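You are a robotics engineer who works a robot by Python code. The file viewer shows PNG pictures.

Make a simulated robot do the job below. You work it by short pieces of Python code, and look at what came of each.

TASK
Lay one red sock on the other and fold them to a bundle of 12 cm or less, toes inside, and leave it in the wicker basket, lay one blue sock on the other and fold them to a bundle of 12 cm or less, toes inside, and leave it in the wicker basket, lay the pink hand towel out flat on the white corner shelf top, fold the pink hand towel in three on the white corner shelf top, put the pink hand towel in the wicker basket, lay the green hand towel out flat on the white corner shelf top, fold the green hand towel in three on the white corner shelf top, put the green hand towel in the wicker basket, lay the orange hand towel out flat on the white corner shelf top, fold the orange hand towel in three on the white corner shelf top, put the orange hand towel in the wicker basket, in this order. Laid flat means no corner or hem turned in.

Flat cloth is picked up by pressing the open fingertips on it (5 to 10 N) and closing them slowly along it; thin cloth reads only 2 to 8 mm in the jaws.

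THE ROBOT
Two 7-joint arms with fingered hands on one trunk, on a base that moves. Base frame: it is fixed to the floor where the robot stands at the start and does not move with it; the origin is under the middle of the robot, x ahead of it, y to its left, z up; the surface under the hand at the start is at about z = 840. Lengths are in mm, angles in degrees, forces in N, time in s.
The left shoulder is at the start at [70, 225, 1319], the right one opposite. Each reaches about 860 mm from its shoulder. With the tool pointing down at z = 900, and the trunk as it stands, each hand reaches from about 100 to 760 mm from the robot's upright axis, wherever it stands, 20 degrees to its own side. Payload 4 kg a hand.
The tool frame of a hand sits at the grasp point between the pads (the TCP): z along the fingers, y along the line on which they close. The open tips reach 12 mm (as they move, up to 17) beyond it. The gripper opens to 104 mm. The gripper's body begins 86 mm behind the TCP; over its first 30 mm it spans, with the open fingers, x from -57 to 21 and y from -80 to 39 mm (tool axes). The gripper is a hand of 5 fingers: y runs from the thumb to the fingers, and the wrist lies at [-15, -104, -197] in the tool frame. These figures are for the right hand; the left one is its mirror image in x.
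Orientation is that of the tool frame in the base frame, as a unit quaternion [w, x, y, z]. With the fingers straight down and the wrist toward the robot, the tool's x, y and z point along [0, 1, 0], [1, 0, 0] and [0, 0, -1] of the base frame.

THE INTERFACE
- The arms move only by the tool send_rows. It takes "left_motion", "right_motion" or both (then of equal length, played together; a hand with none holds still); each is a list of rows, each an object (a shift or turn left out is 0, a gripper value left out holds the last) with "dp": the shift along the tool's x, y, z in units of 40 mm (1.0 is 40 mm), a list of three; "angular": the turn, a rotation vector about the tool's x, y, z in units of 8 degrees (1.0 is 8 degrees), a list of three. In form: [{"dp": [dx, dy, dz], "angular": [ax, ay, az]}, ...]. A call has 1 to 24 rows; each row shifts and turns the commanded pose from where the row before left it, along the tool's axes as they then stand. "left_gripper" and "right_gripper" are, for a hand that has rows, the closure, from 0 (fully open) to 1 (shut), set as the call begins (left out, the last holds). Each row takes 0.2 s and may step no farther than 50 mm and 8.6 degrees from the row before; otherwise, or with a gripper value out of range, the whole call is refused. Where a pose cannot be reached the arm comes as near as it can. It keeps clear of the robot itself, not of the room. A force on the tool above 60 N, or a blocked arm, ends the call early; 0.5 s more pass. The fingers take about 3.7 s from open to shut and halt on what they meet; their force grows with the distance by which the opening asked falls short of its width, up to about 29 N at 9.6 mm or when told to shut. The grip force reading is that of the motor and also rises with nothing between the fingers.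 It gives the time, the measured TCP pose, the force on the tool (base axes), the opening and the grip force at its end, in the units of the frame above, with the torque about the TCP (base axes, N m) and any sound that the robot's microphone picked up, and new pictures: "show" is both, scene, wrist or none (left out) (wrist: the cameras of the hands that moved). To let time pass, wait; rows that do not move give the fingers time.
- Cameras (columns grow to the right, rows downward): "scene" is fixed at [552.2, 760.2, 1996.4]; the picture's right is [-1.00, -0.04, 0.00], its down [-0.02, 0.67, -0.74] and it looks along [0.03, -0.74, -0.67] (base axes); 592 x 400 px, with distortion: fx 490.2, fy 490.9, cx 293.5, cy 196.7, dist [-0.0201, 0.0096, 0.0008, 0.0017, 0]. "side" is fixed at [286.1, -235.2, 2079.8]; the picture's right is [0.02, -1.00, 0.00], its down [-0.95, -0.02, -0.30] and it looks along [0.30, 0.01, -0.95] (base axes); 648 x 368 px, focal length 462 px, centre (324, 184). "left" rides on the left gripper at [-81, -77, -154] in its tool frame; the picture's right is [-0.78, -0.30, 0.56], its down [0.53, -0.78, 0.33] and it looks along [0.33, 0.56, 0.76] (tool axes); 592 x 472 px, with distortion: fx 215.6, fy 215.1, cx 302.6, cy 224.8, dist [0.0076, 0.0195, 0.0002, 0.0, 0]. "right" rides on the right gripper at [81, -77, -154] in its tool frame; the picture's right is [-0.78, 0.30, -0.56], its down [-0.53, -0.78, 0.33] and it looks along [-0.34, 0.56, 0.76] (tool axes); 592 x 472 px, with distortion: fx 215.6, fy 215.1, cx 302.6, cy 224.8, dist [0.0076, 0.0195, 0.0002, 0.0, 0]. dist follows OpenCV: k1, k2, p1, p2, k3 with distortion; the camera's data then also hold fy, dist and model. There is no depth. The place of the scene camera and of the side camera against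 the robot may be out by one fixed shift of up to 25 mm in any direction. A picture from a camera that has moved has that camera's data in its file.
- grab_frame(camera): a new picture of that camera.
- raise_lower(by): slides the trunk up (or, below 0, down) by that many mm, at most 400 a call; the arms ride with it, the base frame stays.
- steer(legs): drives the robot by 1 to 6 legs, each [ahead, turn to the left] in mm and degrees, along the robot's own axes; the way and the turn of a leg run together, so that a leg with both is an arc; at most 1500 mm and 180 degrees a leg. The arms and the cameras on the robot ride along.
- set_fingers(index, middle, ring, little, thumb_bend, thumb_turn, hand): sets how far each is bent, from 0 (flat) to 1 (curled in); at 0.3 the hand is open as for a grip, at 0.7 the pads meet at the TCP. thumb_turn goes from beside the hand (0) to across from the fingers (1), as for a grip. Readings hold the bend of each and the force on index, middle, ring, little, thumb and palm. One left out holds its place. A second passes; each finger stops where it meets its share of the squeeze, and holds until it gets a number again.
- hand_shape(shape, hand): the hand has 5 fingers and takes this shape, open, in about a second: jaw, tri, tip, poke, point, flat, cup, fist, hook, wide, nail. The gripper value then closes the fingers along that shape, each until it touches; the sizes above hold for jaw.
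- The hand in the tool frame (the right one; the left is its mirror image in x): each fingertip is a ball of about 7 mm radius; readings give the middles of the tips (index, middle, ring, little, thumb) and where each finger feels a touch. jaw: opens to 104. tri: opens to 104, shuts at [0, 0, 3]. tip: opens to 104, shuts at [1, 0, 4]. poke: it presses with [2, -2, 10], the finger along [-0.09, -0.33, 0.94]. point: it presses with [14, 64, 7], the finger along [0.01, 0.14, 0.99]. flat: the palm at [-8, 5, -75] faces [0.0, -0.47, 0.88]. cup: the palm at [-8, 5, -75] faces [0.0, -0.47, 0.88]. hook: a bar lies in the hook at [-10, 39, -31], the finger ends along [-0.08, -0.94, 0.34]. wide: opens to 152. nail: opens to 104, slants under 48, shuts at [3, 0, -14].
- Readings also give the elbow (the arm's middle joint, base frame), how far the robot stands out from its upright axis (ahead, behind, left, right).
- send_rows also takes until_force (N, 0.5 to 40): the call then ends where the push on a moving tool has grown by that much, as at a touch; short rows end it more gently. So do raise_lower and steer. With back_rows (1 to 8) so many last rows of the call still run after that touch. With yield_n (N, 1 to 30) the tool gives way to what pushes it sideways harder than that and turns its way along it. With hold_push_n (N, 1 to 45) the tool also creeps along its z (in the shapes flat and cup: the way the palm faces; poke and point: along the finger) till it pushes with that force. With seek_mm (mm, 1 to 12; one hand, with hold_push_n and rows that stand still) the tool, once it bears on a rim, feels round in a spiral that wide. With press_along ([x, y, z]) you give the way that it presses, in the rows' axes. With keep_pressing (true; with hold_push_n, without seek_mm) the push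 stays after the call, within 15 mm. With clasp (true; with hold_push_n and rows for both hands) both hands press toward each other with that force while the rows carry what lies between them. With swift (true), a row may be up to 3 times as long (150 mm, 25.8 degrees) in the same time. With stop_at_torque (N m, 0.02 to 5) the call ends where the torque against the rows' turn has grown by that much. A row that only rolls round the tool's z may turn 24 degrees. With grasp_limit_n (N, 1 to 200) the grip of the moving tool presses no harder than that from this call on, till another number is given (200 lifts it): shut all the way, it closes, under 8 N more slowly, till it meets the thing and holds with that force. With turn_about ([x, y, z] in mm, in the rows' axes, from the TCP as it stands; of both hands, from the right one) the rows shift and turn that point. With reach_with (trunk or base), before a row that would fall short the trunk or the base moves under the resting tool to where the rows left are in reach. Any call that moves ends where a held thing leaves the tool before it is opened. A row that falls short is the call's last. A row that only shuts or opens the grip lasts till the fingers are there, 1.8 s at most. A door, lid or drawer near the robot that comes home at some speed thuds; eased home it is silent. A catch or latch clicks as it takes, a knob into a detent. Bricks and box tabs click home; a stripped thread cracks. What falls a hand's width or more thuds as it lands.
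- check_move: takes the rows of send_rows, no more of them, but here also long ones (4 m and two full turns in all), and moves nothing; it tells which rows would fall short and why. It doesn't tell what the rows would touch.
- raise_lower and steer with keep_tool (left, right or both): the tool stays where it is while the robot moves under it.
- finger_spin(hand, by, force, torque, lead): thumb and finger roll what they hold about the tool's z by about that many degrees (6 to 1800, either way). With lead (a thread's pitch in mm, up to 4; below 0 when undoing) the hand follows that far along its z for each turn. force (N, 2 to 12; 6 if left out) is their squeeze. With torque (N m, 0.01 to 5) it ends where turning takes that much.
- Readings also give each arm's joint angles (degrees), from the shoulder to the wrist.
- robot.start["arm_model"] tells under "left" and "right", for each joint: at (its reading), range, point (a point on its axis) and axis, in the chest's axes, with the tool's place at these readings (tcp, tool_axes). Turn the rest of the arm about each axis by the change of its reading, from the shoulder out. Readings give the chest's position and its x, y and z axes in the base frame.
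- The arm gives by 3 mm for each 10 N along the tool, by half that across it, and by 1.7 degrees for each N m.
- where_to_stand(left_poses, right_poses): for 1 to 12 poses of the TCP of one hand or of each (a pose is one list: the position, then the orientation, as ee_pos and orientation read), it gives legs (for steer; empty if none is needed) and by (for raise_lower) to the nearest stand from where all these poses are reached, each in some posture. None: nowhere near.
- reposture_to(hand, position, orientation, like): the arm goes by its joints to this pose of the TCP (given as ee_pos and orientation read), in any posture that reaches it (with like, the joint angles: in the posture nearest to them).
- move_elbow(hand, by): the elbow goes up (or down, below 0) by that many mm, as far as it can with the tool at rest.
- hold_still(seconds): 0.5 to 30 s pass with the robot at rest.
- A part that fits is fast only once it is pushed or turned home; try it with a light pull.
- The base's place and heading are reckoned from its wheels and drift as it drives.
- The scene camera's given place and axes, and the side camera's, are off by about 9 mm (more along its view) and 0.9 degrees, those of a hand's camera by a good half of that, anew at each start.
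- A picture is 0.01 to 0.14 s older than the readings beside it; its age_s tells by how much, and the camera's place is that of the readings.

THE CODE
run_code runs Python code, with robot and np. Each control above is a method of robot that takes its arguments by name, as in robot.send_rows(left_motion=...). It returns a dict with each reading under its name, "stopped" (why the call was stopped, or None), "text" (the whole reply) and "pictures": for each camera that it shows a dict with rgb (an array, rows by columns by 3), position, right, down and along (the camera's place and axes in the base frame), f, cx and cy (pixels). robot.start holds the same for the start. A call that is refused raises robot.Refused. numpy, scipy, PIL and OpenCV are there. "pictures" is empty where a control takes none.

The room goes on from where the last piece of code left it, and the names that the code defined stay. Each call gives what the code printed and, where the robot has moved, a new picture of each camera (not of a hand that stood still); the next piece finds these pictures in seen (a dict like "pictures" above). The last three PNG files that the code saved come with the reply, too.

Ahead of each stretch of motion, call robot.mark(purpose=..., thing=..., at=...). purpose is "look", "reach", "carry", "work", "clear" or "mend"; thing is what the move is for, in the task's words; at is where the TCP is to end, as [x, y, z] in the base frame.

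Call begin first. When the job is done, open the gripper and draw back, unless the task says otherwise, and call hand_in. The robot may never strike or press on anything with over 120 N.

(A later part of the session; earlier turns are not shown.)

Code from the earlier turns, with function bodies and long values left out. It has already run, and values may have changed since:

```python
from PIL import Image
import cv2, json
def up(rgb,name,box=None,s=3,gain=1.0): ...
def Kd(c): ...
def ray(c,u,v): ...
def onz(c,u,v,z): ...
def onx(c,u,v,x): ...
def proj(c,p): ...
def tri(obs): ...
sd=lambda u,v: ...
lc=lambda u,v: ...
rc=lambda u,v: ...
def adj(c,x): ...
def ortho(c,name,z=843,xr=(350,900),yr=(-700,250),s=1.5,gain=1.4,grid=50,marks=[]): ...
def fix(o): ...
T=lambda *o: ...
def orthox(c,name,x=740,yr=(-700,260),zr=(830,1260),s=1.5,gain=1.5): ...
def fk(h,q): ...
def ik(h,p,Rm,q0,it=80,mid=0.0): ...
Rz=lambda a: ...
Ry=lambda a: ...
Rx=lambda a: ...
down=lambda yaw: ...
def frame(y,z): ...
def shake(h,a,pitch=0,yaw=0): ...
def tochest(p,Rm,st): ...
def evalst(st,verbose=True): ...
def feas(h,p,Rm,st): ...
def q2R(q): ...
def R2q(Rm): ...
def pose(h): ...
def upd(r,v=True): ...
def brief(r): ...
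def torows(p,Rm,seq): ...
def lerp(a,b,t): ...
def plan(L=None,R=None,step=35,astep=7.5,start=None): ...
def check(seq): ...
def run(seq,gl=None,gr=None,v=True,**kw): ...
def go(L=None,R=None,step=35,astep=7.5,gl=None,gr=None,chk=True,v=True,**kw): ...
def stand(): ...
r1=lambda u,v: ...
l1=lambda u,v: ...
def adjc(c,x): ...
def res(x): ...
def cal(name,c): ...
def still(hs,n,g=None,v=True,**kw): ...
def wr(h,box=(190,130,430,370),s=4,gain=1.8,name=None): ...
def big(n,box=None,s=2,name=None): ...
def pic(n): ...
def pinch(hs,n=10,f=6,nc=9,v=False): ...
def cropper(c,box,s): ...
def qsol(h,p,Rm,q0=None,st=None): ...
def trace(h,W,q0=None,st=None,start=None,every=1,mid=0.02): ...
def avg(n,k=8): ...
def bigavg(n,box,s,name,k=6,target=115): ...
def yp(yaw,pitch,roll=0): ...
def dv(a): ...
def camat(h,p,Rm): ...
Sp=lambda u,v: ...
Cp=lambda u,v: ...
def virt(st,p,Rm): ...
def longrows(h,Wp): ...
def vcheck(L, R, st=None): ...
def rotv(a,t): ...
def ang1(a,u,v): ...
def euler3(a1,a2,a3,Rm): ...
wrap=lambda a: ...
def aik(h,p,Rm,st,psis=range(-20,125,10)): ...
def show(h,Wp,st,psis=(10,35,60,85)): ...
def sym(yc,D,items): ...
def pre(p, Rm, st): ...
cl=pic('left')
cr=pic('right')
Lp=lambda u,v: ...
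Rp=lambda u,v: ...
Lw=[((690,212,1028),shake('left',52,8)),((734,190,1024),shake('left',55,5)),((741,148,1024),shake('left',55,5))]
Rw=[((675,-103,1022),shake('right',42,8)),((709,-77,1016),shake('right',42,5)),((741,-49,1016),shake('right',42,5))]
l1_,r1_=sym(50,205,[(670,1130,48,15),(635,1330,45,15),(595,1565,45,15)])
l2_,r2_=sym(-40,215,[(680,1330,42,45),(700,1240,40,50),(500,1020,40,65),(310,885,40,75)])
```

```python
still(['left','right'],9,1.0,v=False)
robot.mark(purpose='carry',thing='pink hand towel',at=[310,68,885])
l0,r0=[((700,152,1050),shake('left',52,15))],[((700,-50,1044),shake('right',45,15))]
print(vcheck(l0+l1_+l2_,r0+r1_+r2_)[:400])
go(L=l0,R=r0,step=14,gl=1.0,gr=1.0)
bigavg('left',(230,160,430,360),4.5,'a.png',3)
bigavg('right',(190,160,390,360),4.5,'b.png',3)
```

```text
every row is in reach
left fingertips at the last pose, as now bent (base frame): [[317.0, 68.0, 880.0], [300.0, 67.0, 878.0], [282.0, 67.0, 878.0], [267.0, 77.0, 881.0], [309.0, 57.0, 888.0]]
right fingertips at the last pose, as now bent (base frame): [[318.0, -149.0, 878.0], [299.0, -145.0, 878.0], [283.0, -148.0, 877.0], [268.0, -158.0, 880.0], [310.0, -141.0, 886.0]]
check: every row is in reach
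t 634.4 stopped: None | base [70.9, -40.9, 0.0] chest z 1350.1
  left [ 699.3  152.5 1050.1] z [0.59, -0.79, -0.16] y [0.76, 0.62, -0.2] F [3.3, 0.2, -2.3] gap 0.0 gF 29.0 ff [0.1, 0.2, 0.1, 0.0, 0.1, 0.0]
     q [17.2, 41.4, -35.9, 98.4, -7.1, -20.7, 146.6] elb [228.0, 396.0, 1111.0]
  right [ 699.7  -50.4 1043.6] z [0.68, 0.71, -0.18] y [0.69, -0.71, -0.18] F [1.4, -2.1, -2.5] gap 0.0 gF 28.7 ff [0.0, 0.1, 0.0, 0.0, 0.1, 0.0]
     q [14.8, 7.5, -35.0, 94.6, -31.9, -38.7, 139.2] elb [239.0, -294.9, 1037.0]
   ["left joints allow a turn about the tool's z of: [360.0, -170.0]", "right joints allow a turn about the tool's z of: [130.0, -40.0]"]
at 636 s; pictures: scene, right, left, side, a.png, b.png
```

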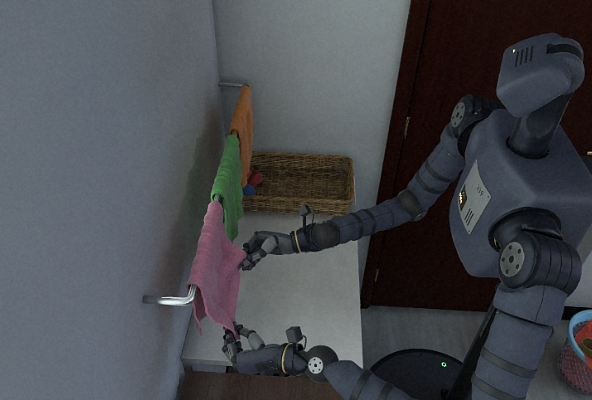

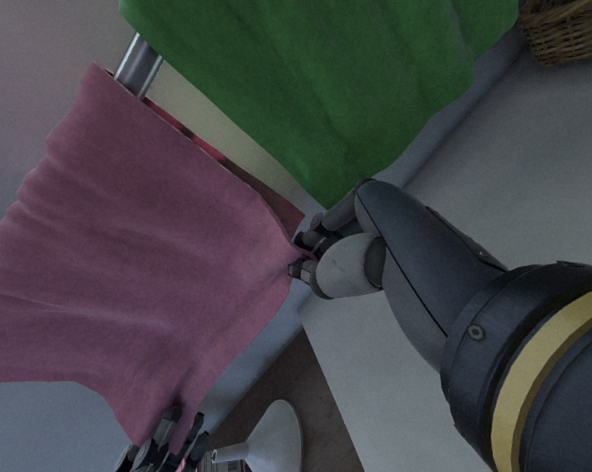

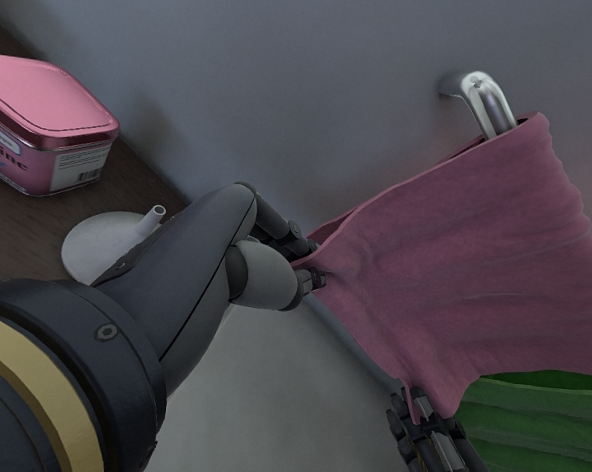

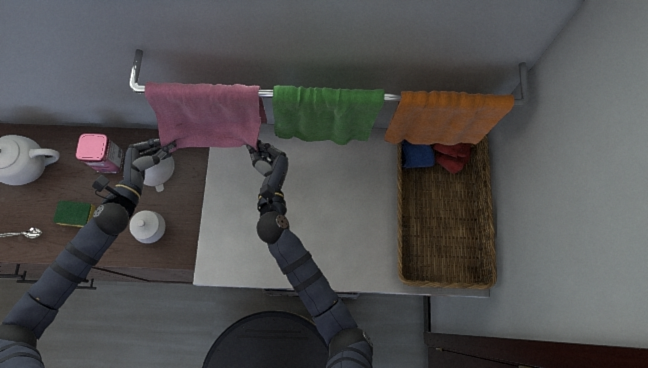

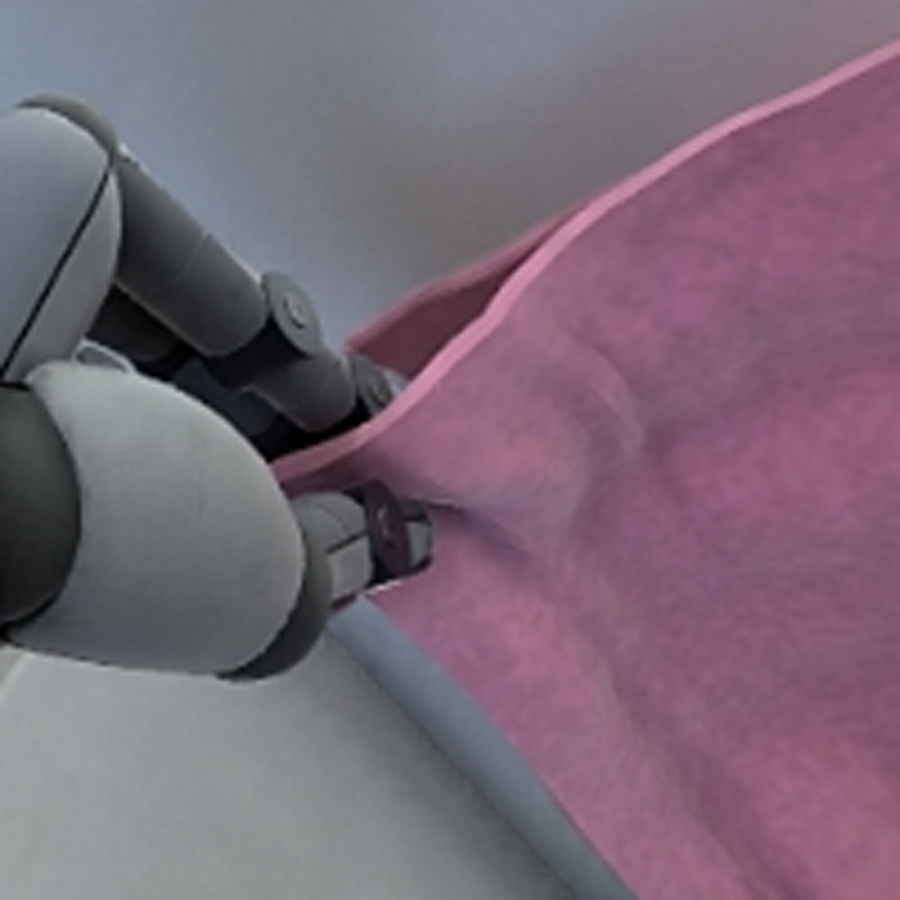

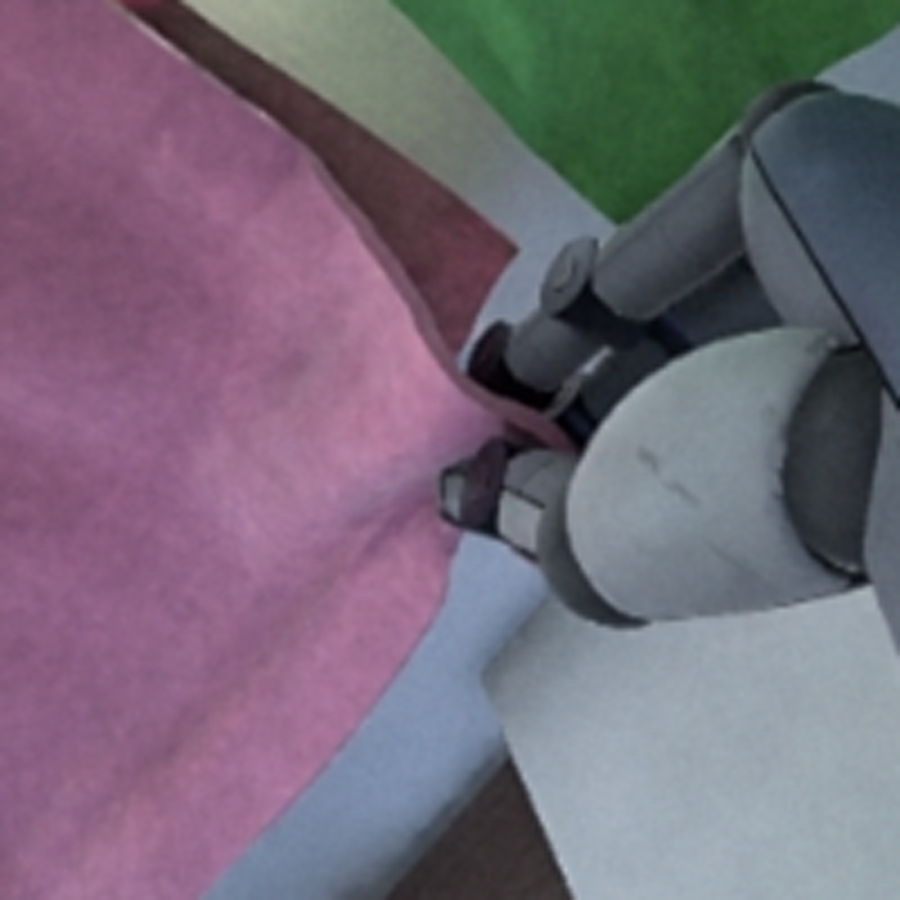

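```python
l1_,r1_=sym(50,201,[(668,1130,50,20),(635,1330,48,22),(605,1480,47,20),(590,1570,47,18)])
go(L=l1_,R=r1_,step=[30,36,30,24],gl=1.0,gr=1.0)
```

```text
check: every row is in reach
t 641.2 stopped: None | base [70.9, -40.9, 0.0] chest z 1350.6
  left [ 589.3  150.5 1569.4] z [0.65, -0.73, -0.21] y [0.7, 0.68, -0.22] F [3.1, -0.8, -2.5] gap 0.0 gF 28.8 ff [0.1, 0.1, 0.0, 0.0, 0.0, 0.0]
     q [91.4, 44.9, -30.1, 117.5, 58.0, -98.6, 133.1] elb [378.0, 413.0, 1374.0]
  right [ 588.8  -50.1 1570.5] z [0.65, 0.73, -0.21] y [0.69, -0.68, -0.23] F [-0.4, -1.8, -2.1] gap 0.0 gF 29.6 ff [0.0, 0.0, 0.1, 0.0, 0.1, 0.1]
     q [96.4, 13.7, -39.6, 112.0, 36.7, -112.4, 143.0] elb [460.0, -328.0, 1402.0]
   ["left joints allow a turn about the tool's z of: [90.0, -50.0]", "right joints allow a turn about the tool's z of: [30.0, -360.0]"]
at 642 s; pictures: scene, right, left, side
```

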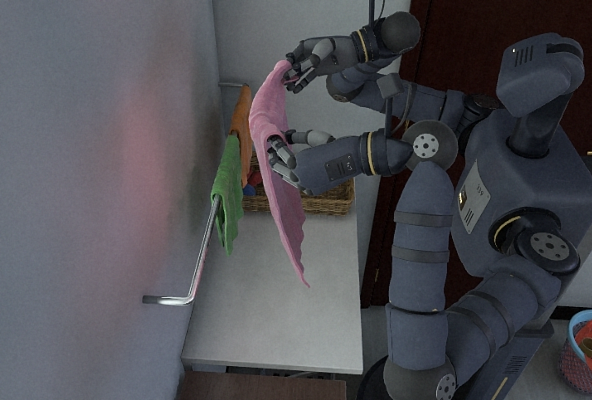

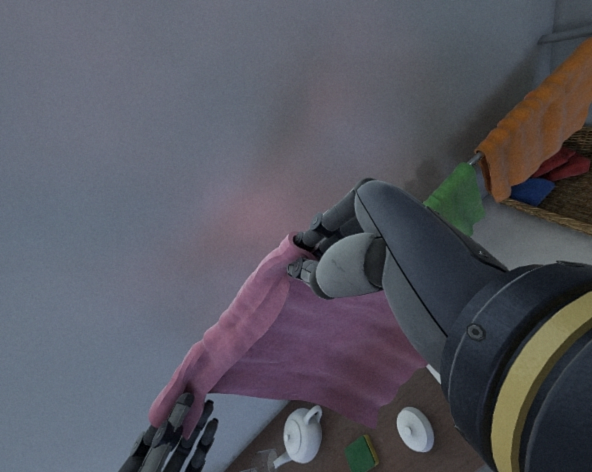

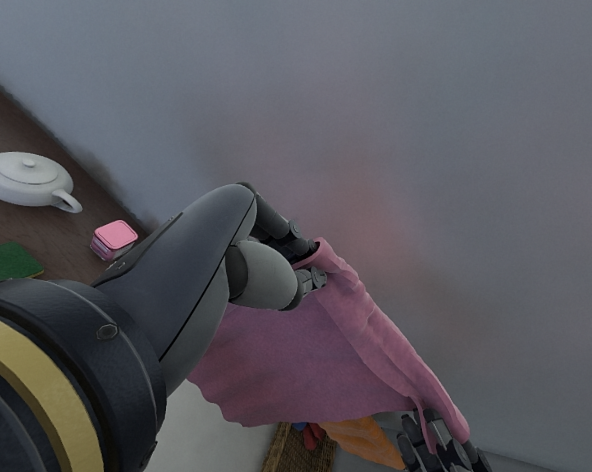

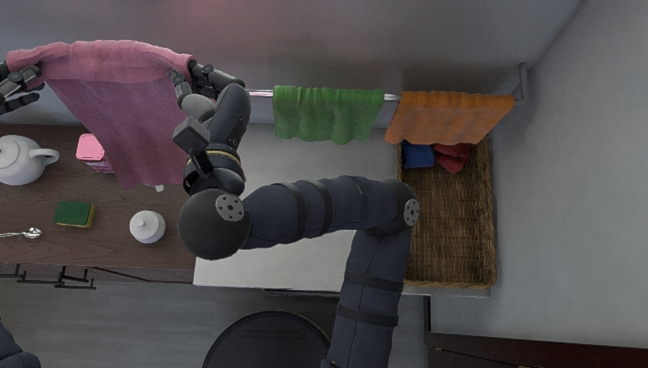

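```python
l2_,r2_=sym(0,201,[(625,1430,45,32)])
l3_,r3_=sym(-40,201,[(670,1330,43,45),(695,1275,42,52)])
go(L=l2_+l3_,R=r2_+r3_,step=[34,26,16],gl=1.0,gr=1.0)
big('scene',(170,170,370,400),4,'a.png')
```

```text
check: every row is in reach
t 649.0 stopped: None | base [70.9, -40.9, 0.0] chest z 1350.7
  left [ 695.1   59.8 1275.4] z [0.46, -0.67, -0.58] y [0.41, 0.74, -0.53] F [0.5, -2.3, -0.8] gap 0.0 gF 29.1 ff [0.1, 0.0, 0.0, 0.0, 0.1, 0.1]
     q [72.3, 31.2, -50.6, 103.8, 49.4, -97.1, 141.7] elb [418.0, 345.0, 1275.0]
  right [ 697.  -140.1 1275.3] z [0.46, 0.67, -0.58] y [0.42, -0.74, -0.53] F [-1.1, -3.4, -1.8] gap 0.0 gF 29.0 ff [0.0, 0.0, 0.1, 0.0, 0.0, 0.0]
     q [68.6, 29.2, -45.1, 104.1, 45.7, -100.1, 138.6] elb [420.0, -411.0, 1256.0]
   ["left joints allow a turn about the tool's z of: [360.0, -50.0]", "right joints allow a turn about the tool's z of: [50.0, -360.0]"]
at 650 s; pictures: scene, right, left, side, a.png
```

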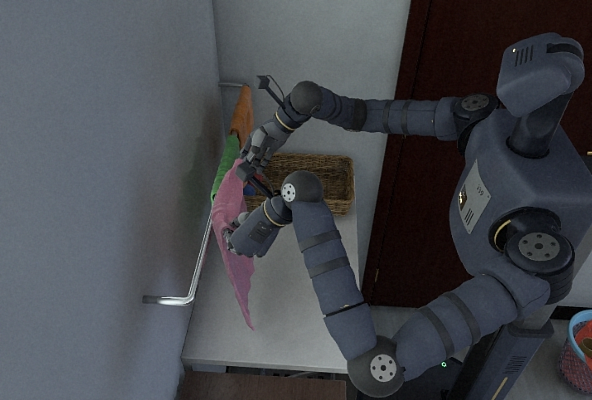

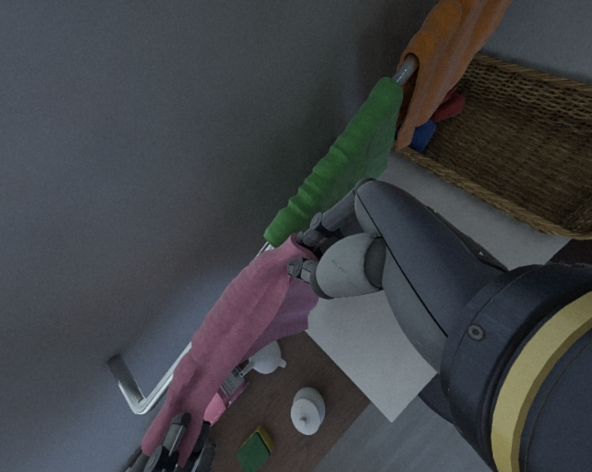

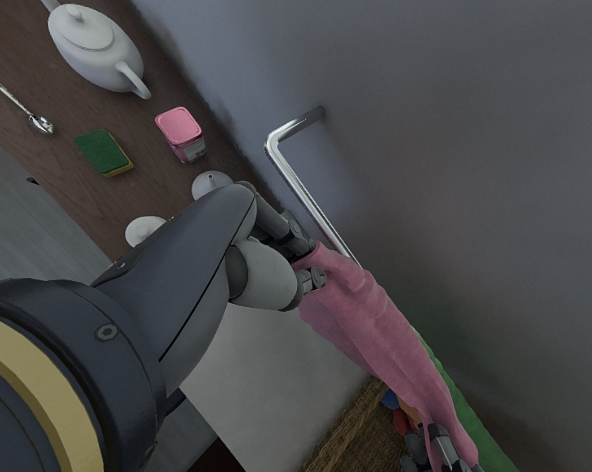

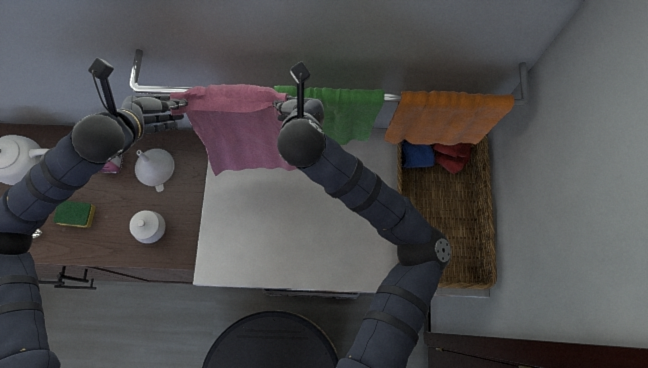

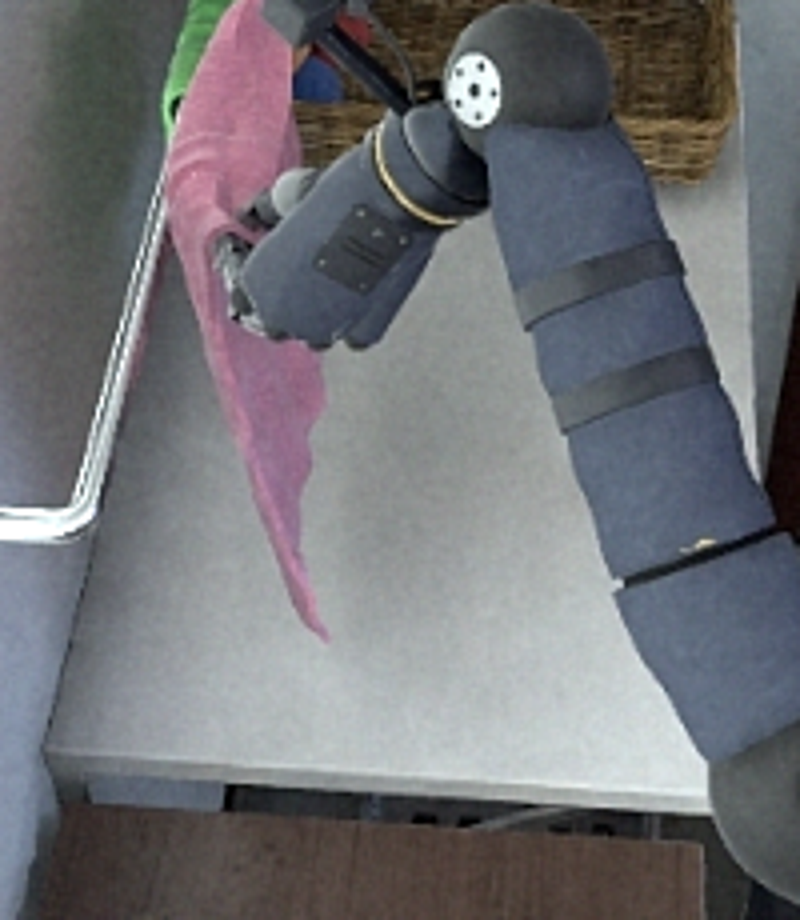

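```python
import time
for i in range(3):
    cs=pic('side');cc=pic('scene')
    Image.fromarray(np.hstack([cv2.resize(cs['rgb'][70:200,170:330],None,fx=4,fy=4,interpolation=cv2.INTER_CUBIC),cv2.resize(cc['rgb'][230:360,190:290],None,fx=4,fy=4,interpolation=cv2.INTER_CUBIC)])).point(lambda v:min(255,int(v*1.5))).save('abc'[i]+'.png')
    time.sleep(0.3)
```

```text
at 652 s; pictures: a.png, b.png, c.png
```

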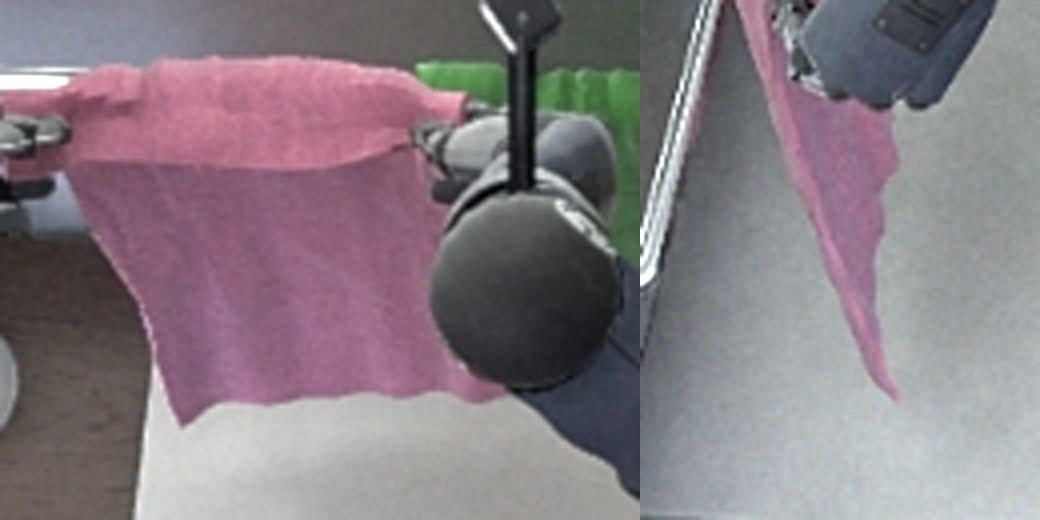

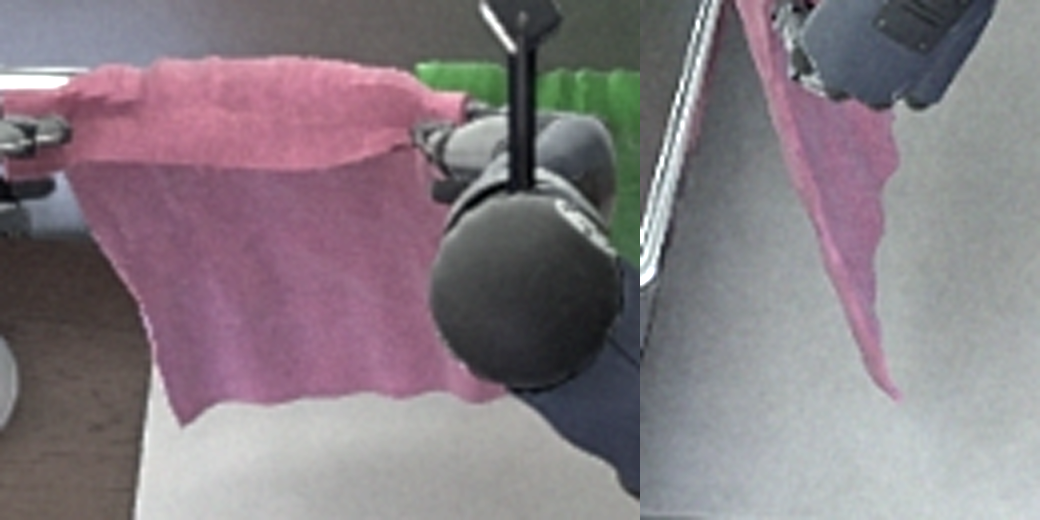

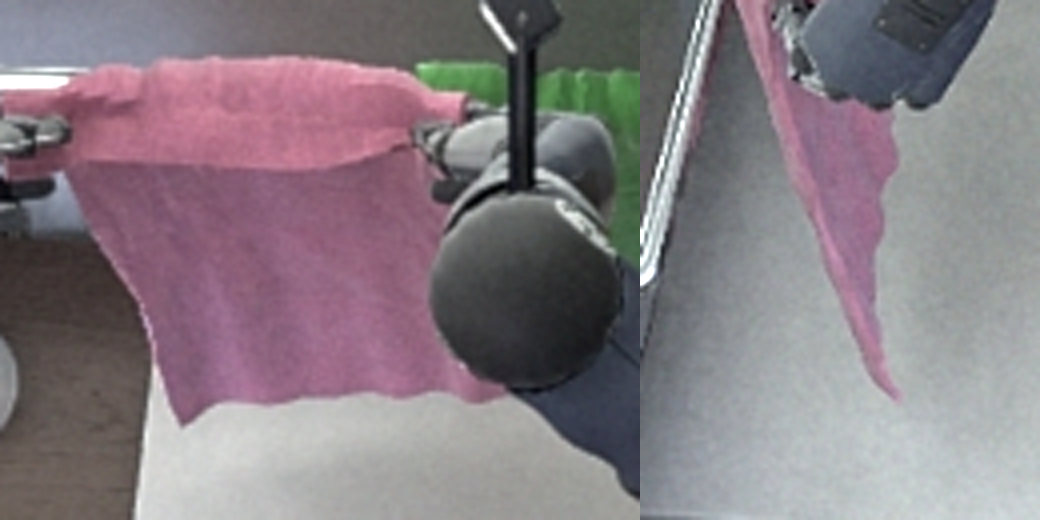

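```python
print(tri([(cs,170+184/4-.4,70+429/4-.4),(cc,190+(900-640)/4-.4,230+404/4-.4)]))
for u,v in [(215,405),(300,400),(400,393),(470,403),(500,400)]:
    print([onz(cs,170+u/4-.4,70+v/4-.4,z).round(0).tolist() for z in (860,890)])
bigavg('right',(220,220,380,380),6,'a.png',3)
```

```text
(array([660.9,  63.4, 909.3]), [1.6, 1.6])
[[694.0, 56.0, 860.0], [683.0, 49.0, 890.0]]
[[699.0, -4.0, 860.0], [688.0, -9.0, 890.0]]
[[705.0, -74.0, 860.0], [695.0, -78.0, 890.0]]
[[699.0, -123.0, 860.0], [688.0, -126.0, 890.0]]
[[701.0, -144.0, 860.0], [691.0, -147.0, 890.0]]
at 652 s; pictures: a.png
```

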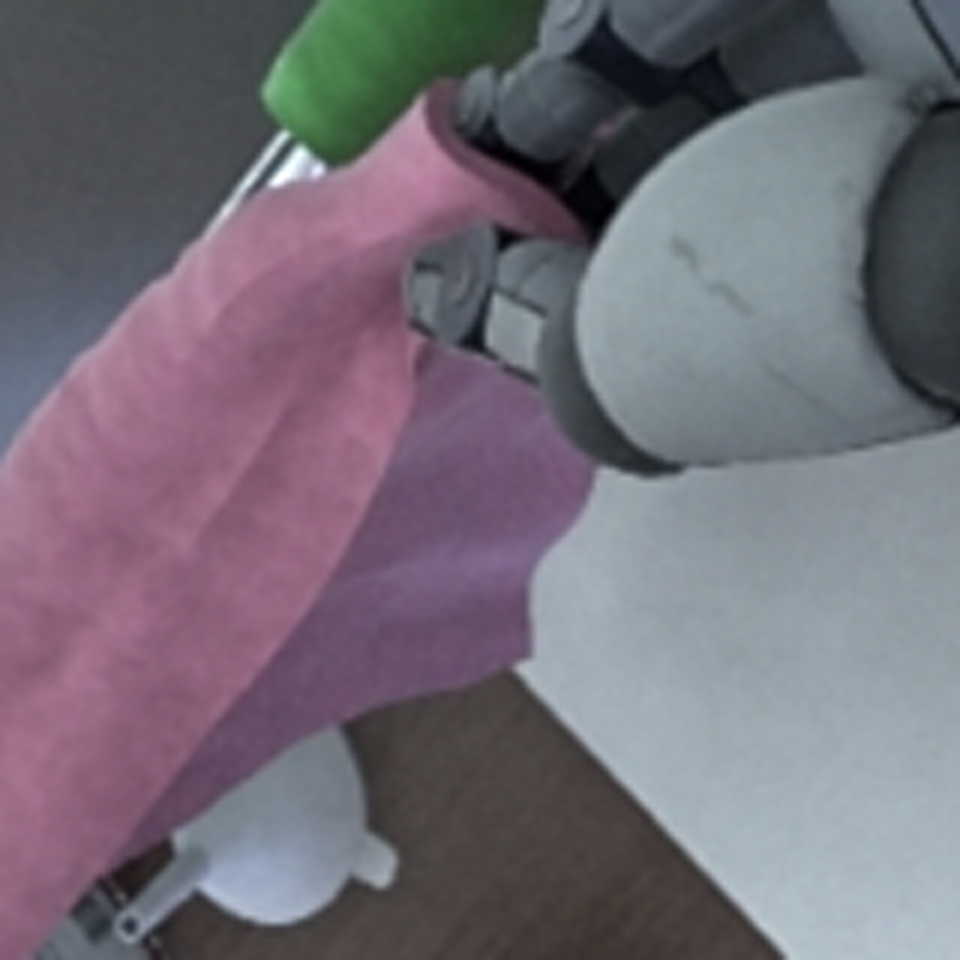

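```python
robot.mark(purpose='work',thing='pink hand towel',at=[310,60,885])
l_,r_=sym(-40,201,[(712,1262,42,52),(712,1240,42,52),(692,1210,42,53),(655,1182,42,55),(595,1140,41,58),(535,1085,40,61)])
go(L=l_,R=r_,step=[22,22,38,46,38,30],gl=1.0,gr=1.0)
def two(name,sb=(170,90,370,300),cb=(170,220,380,390),s=4):
    a=cv2.resize(avg('side',3)[sb[1]:sb[3],sb[0]:sb[2]],None,fx=s,fy=s,interpolation=cv2.INTER_CUBIC)
    b=cv2.resize(avg('scene',3)[cb[1]:cb[3],cb[0]:cb[2]],None,fx=s,fy=s,interpolation=cv2.INTER_CUBIC)
    Image.fromarray(np.clip(a*1.4,0,255).astype(np.uint8)).save(name+'_side.png');Image.fromarray(np.clip(b*1.4,0,255).astype(np.uint8)).save(name+'_scene.png')
two('a')
```

```text
check: every row is in reach
t 655.0 stopped: None | base [70.9, -40.9, 0.0] chest z 1351.2
  left [ 534.9   60.1 1085. ] z [0.37, -0.65, -0.67] y [0.31, 0.76, -0.57] F [1.3, -1.9, -1.8] gap 0.0 gF 28.7 ff [0.1, 0.1, 0.1, 0.0, 0.0, 0.0]
     q [46.9, 41.8, -60.8, 131.5, 37.1, -96.5, 160.4] elb [332.0, 394.0, 1182.0]
  right [ 534.6 -140.8 1084.7] z [0.37, 0.65, -0.67] y [0.31, -0.76, -0.57] F [-2.7, -0.7, -2.4] gap 0.0 gF 28.8 ff [0.1, 0.0, 0.1, 0.0, 0.0, 0.0]
     q [40.9, 40.2, -54.1, 131.9, 34.9, -99.3, 156.1] elb [321.0, -464.0, 1161.0]
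   ["left joints allow a turn about the tool's z of: [120.0, -30.0]", "right joints allow a turn about the tool's z of: [30.0, -120.0]"]
at 656 s; pictures: scene, right, left, side, a_side.png, a_scene.png
```

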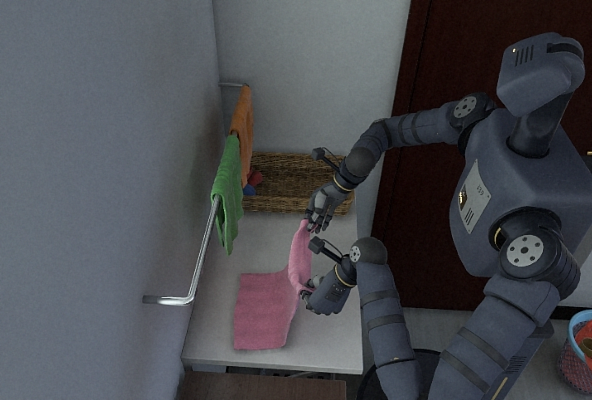

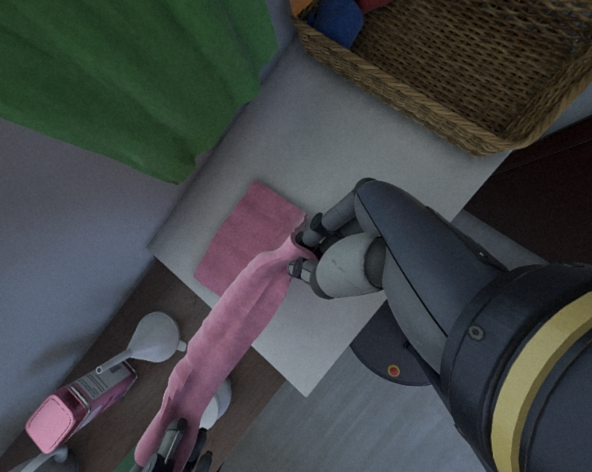

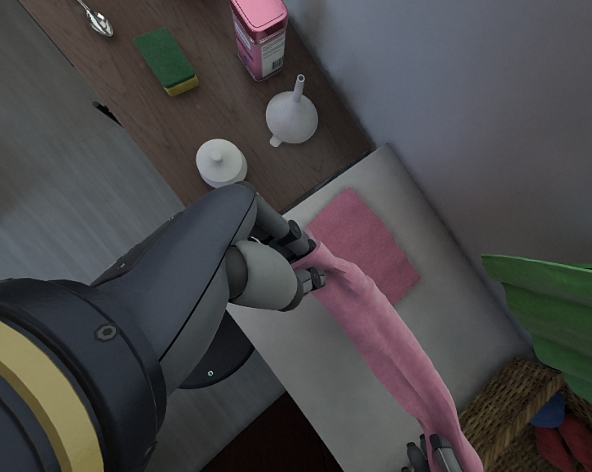

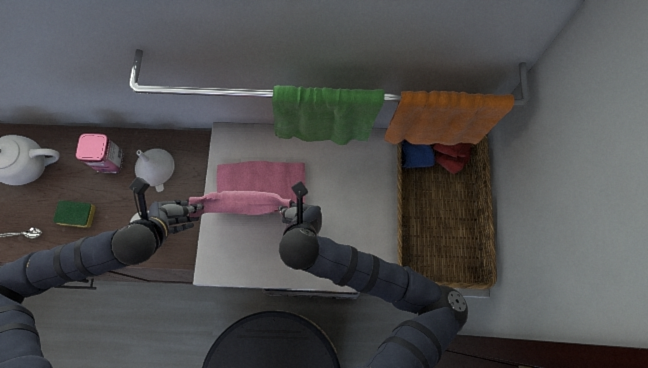

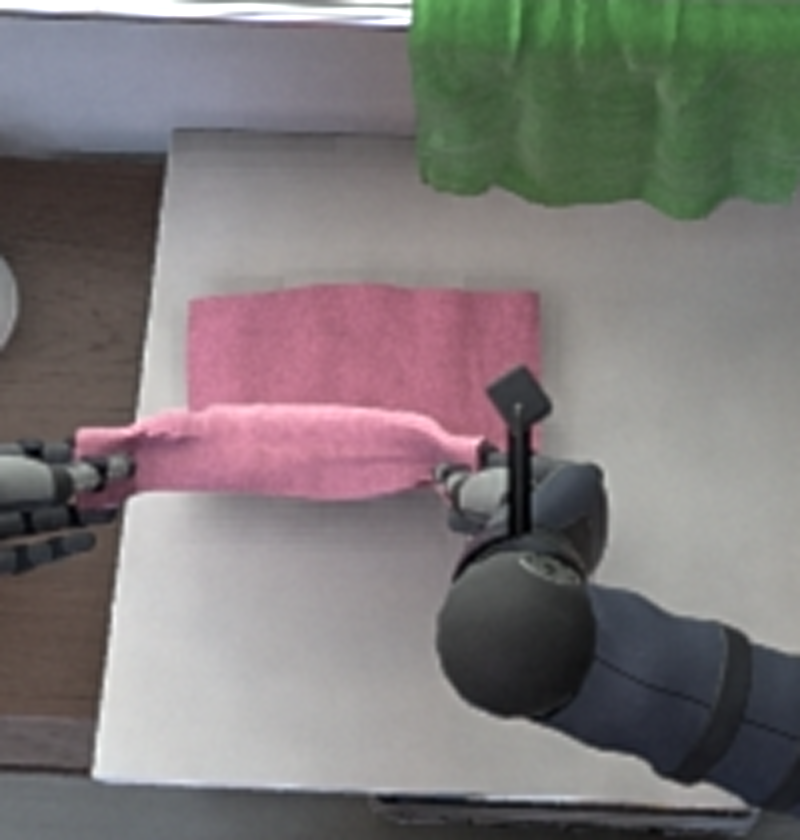

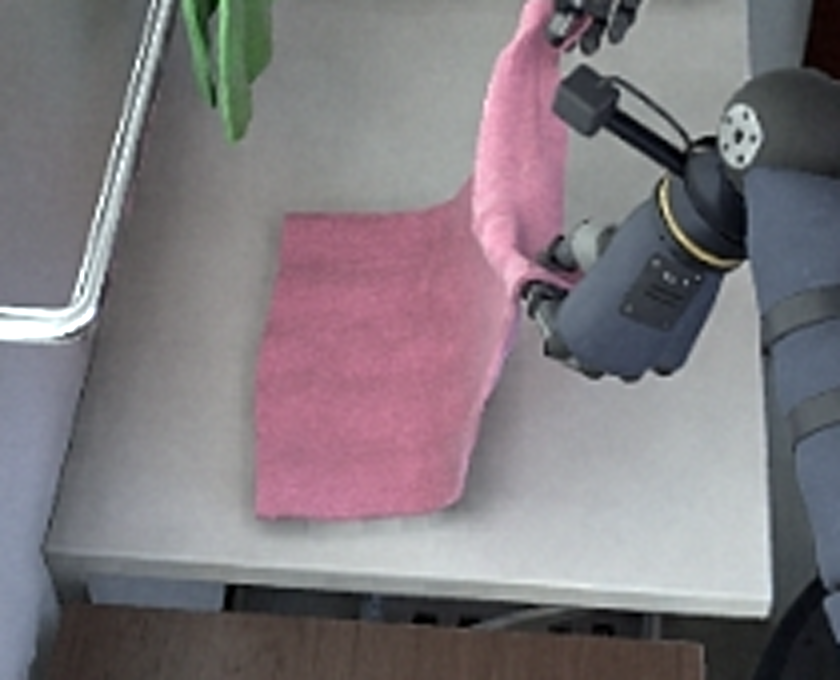

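```python
c=pic('side')
print(onz(c,170+190/4,90+300/4,843),onz(c,170+540/4,90+293/4,843))
l_,r_=sym(-40,201,[(455,1000,40,67),(385,925,40,74),(338,878,40,78)])
print(vcheck(l_,r_)[:300])
go(L=l_,R=r_,step=[30,26,18],gl=1.0,gr=1.0)
two('a',(170,120,370,340),(200,220,410,390))
```

```text
[716.9  78.4 843. ] [ 727.1 -172.3  843. ]
every row is in reach
left fingertips at the last pose, as now bent (base frame): [[345.0, 60.0, 873.0], [329.0, 59.0, 871.0], [311.0, 60.0, 873.0], [295.0, 69.0, 878.0], [337.0, 49.0, 882.0]]
right fingertips at the last pose, as now bent (base frame): [[346.0, -140.0, 872.0], [327.0, -136.0, 873.0
check: every row is in reach
t 659.1 stopped: None | base [70.9, -40.9, 0.0] chest z 1350.6
  left [338.4  60.  877.3] z [0.17, -0.64, -0.75] y [0.13, 0.77, -0.63] F [1.7, 1.2, -0.5] gap 0.0 gF 28.7 ff [0.0, 0.0, 0.0, 0.0, 0.1, 0.1]
     q [-3.7, 39.0, -55.0, 129.8, 8.4, -86.0, 153.1] elb [132.0, 381.0, 1084.0]
  right [ 338.4 -140.1  877.8] z [0.16, 0.64, -0.75] y [0.13, -0.77, -0.63] F [-2.2, -1.3, -1.6] gap 0.0 gF 28.7 ff [0.0, 0.0, 0.1, 0.0, 0.0, 0.0]
     q [-3.4, 39.8, -55.3, 130.1, 8.8, -86.1, 153.8] elb [136.0, -462.0, 1086.0]
   ["left joints allow a turn about the tool's z of: [220.0, -60.0]", "right joints allow a turn about the tool's z of: [60.0, -220.0]"]
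at 659 s; pictures: scene, right, left, side, a_side.png, a_scene.png
```

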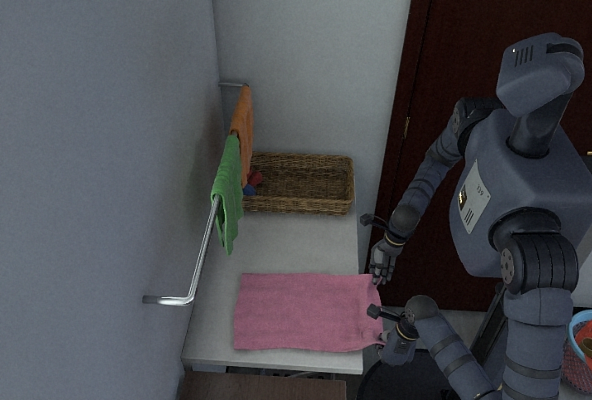

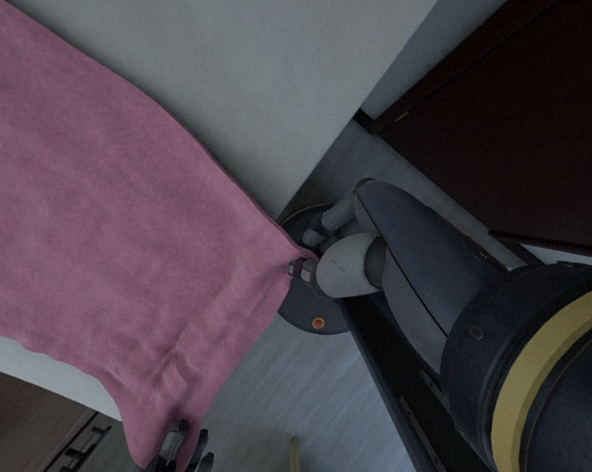

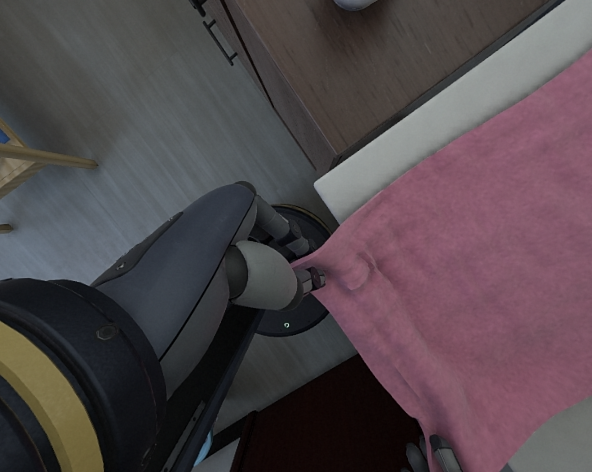

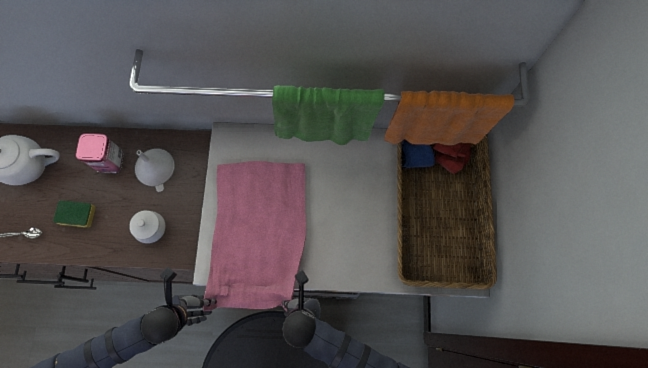

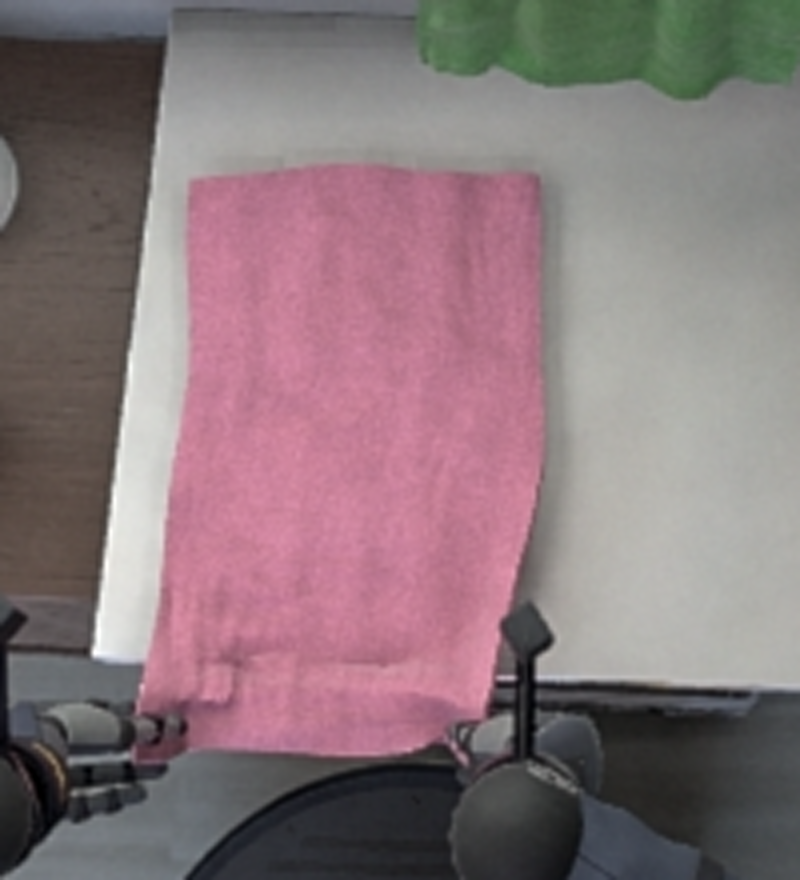

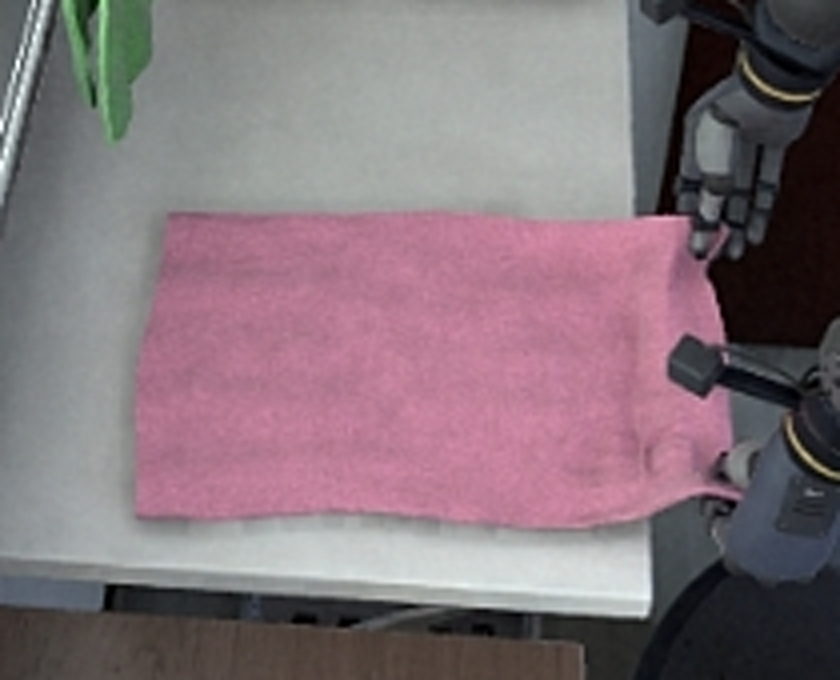

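```python
still(['left','right'],4,0.72,v=False)
robot.mark(purpose='reach',thing='pink hand towel',at=[688,48,858])
Lw=[((336,88,890),shake('left',40,78)),((420,90,935),yp(-62,12)),((580,60,915),yp(-22,-25)),((684,46,872),yp(-14,-35))]
Rw=[((336,-168,890),shake('right',40,78)),((420,-175,935),yp(62,12)),((585,-150,915),yp(22,-25)),((692,-138,872),yp(14,-35))]
print(vcheck(Lw+[((775,46,858),yp(-14,-35))],Rw+[((780,-138,858),yp(14,-35))])[:200])
go(L=Lw[:1],R=Rw[:1],step=10,gl=0.72,gr=0.72,v=False)
go(L=Lw[1:],R=Rw[1:],step=[30,32,22],gl=0.85,gr=0.85)
two('a',(170,120,370,340),(200,220,410,390))
```

```text
every row is in reach
left fingertips at the last pose, as now bent (base frame): [[793.0, 35.0, 867.0], [797.0, 51.0, 867.0], [799.0, 68.0, 870.0], [797.0, 84.0, 881.0], [758.0, 49.0, 842.0]]
right f
check: every row is in reach
check: every row is in reach
t 670.8 stopped: None | base [70.9, -40.9, 0.0] chest z 1350.3
  left [683.6  47.  872.9] z [0.56, -0.13, -0.82] y [0.79, -0.2, 0.57] F [0.5, -0.5, 0.1] gap 15.1 gF 0.1 ff [0.1, 0.0, 0.0, 0.0, 0.0, 0.1]
     q [15.3, 16.5, -39.9, 77.7, -41.4, -20.2, 68.3] elb [237.0, 268.0, 1046.0]
  right [ 691.  -138.4  872.7] z [0.56, 0.14, -0.82] y [0.79, 0.2, 0.57] F [-1.8, -1.3, -0.9] gap 15.0 gF 0.0 ff [0.0, 0.0, 0.0, 0.0, 0.1, 0.1]
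     q [15.1, 17.2, -37.6, 77.0, -38.9, -18.0, 65.8] elb [239.0, -349.0, 1047.0]
   ["left joints allow a turn about the tool's z of: [310.0, -40.0]", "right joints allow a turn about the tool's z of: [40.0, -310.0]"]
at 671 s; pictures: scene, right, left, side, a_side.png, a_scene.png
```

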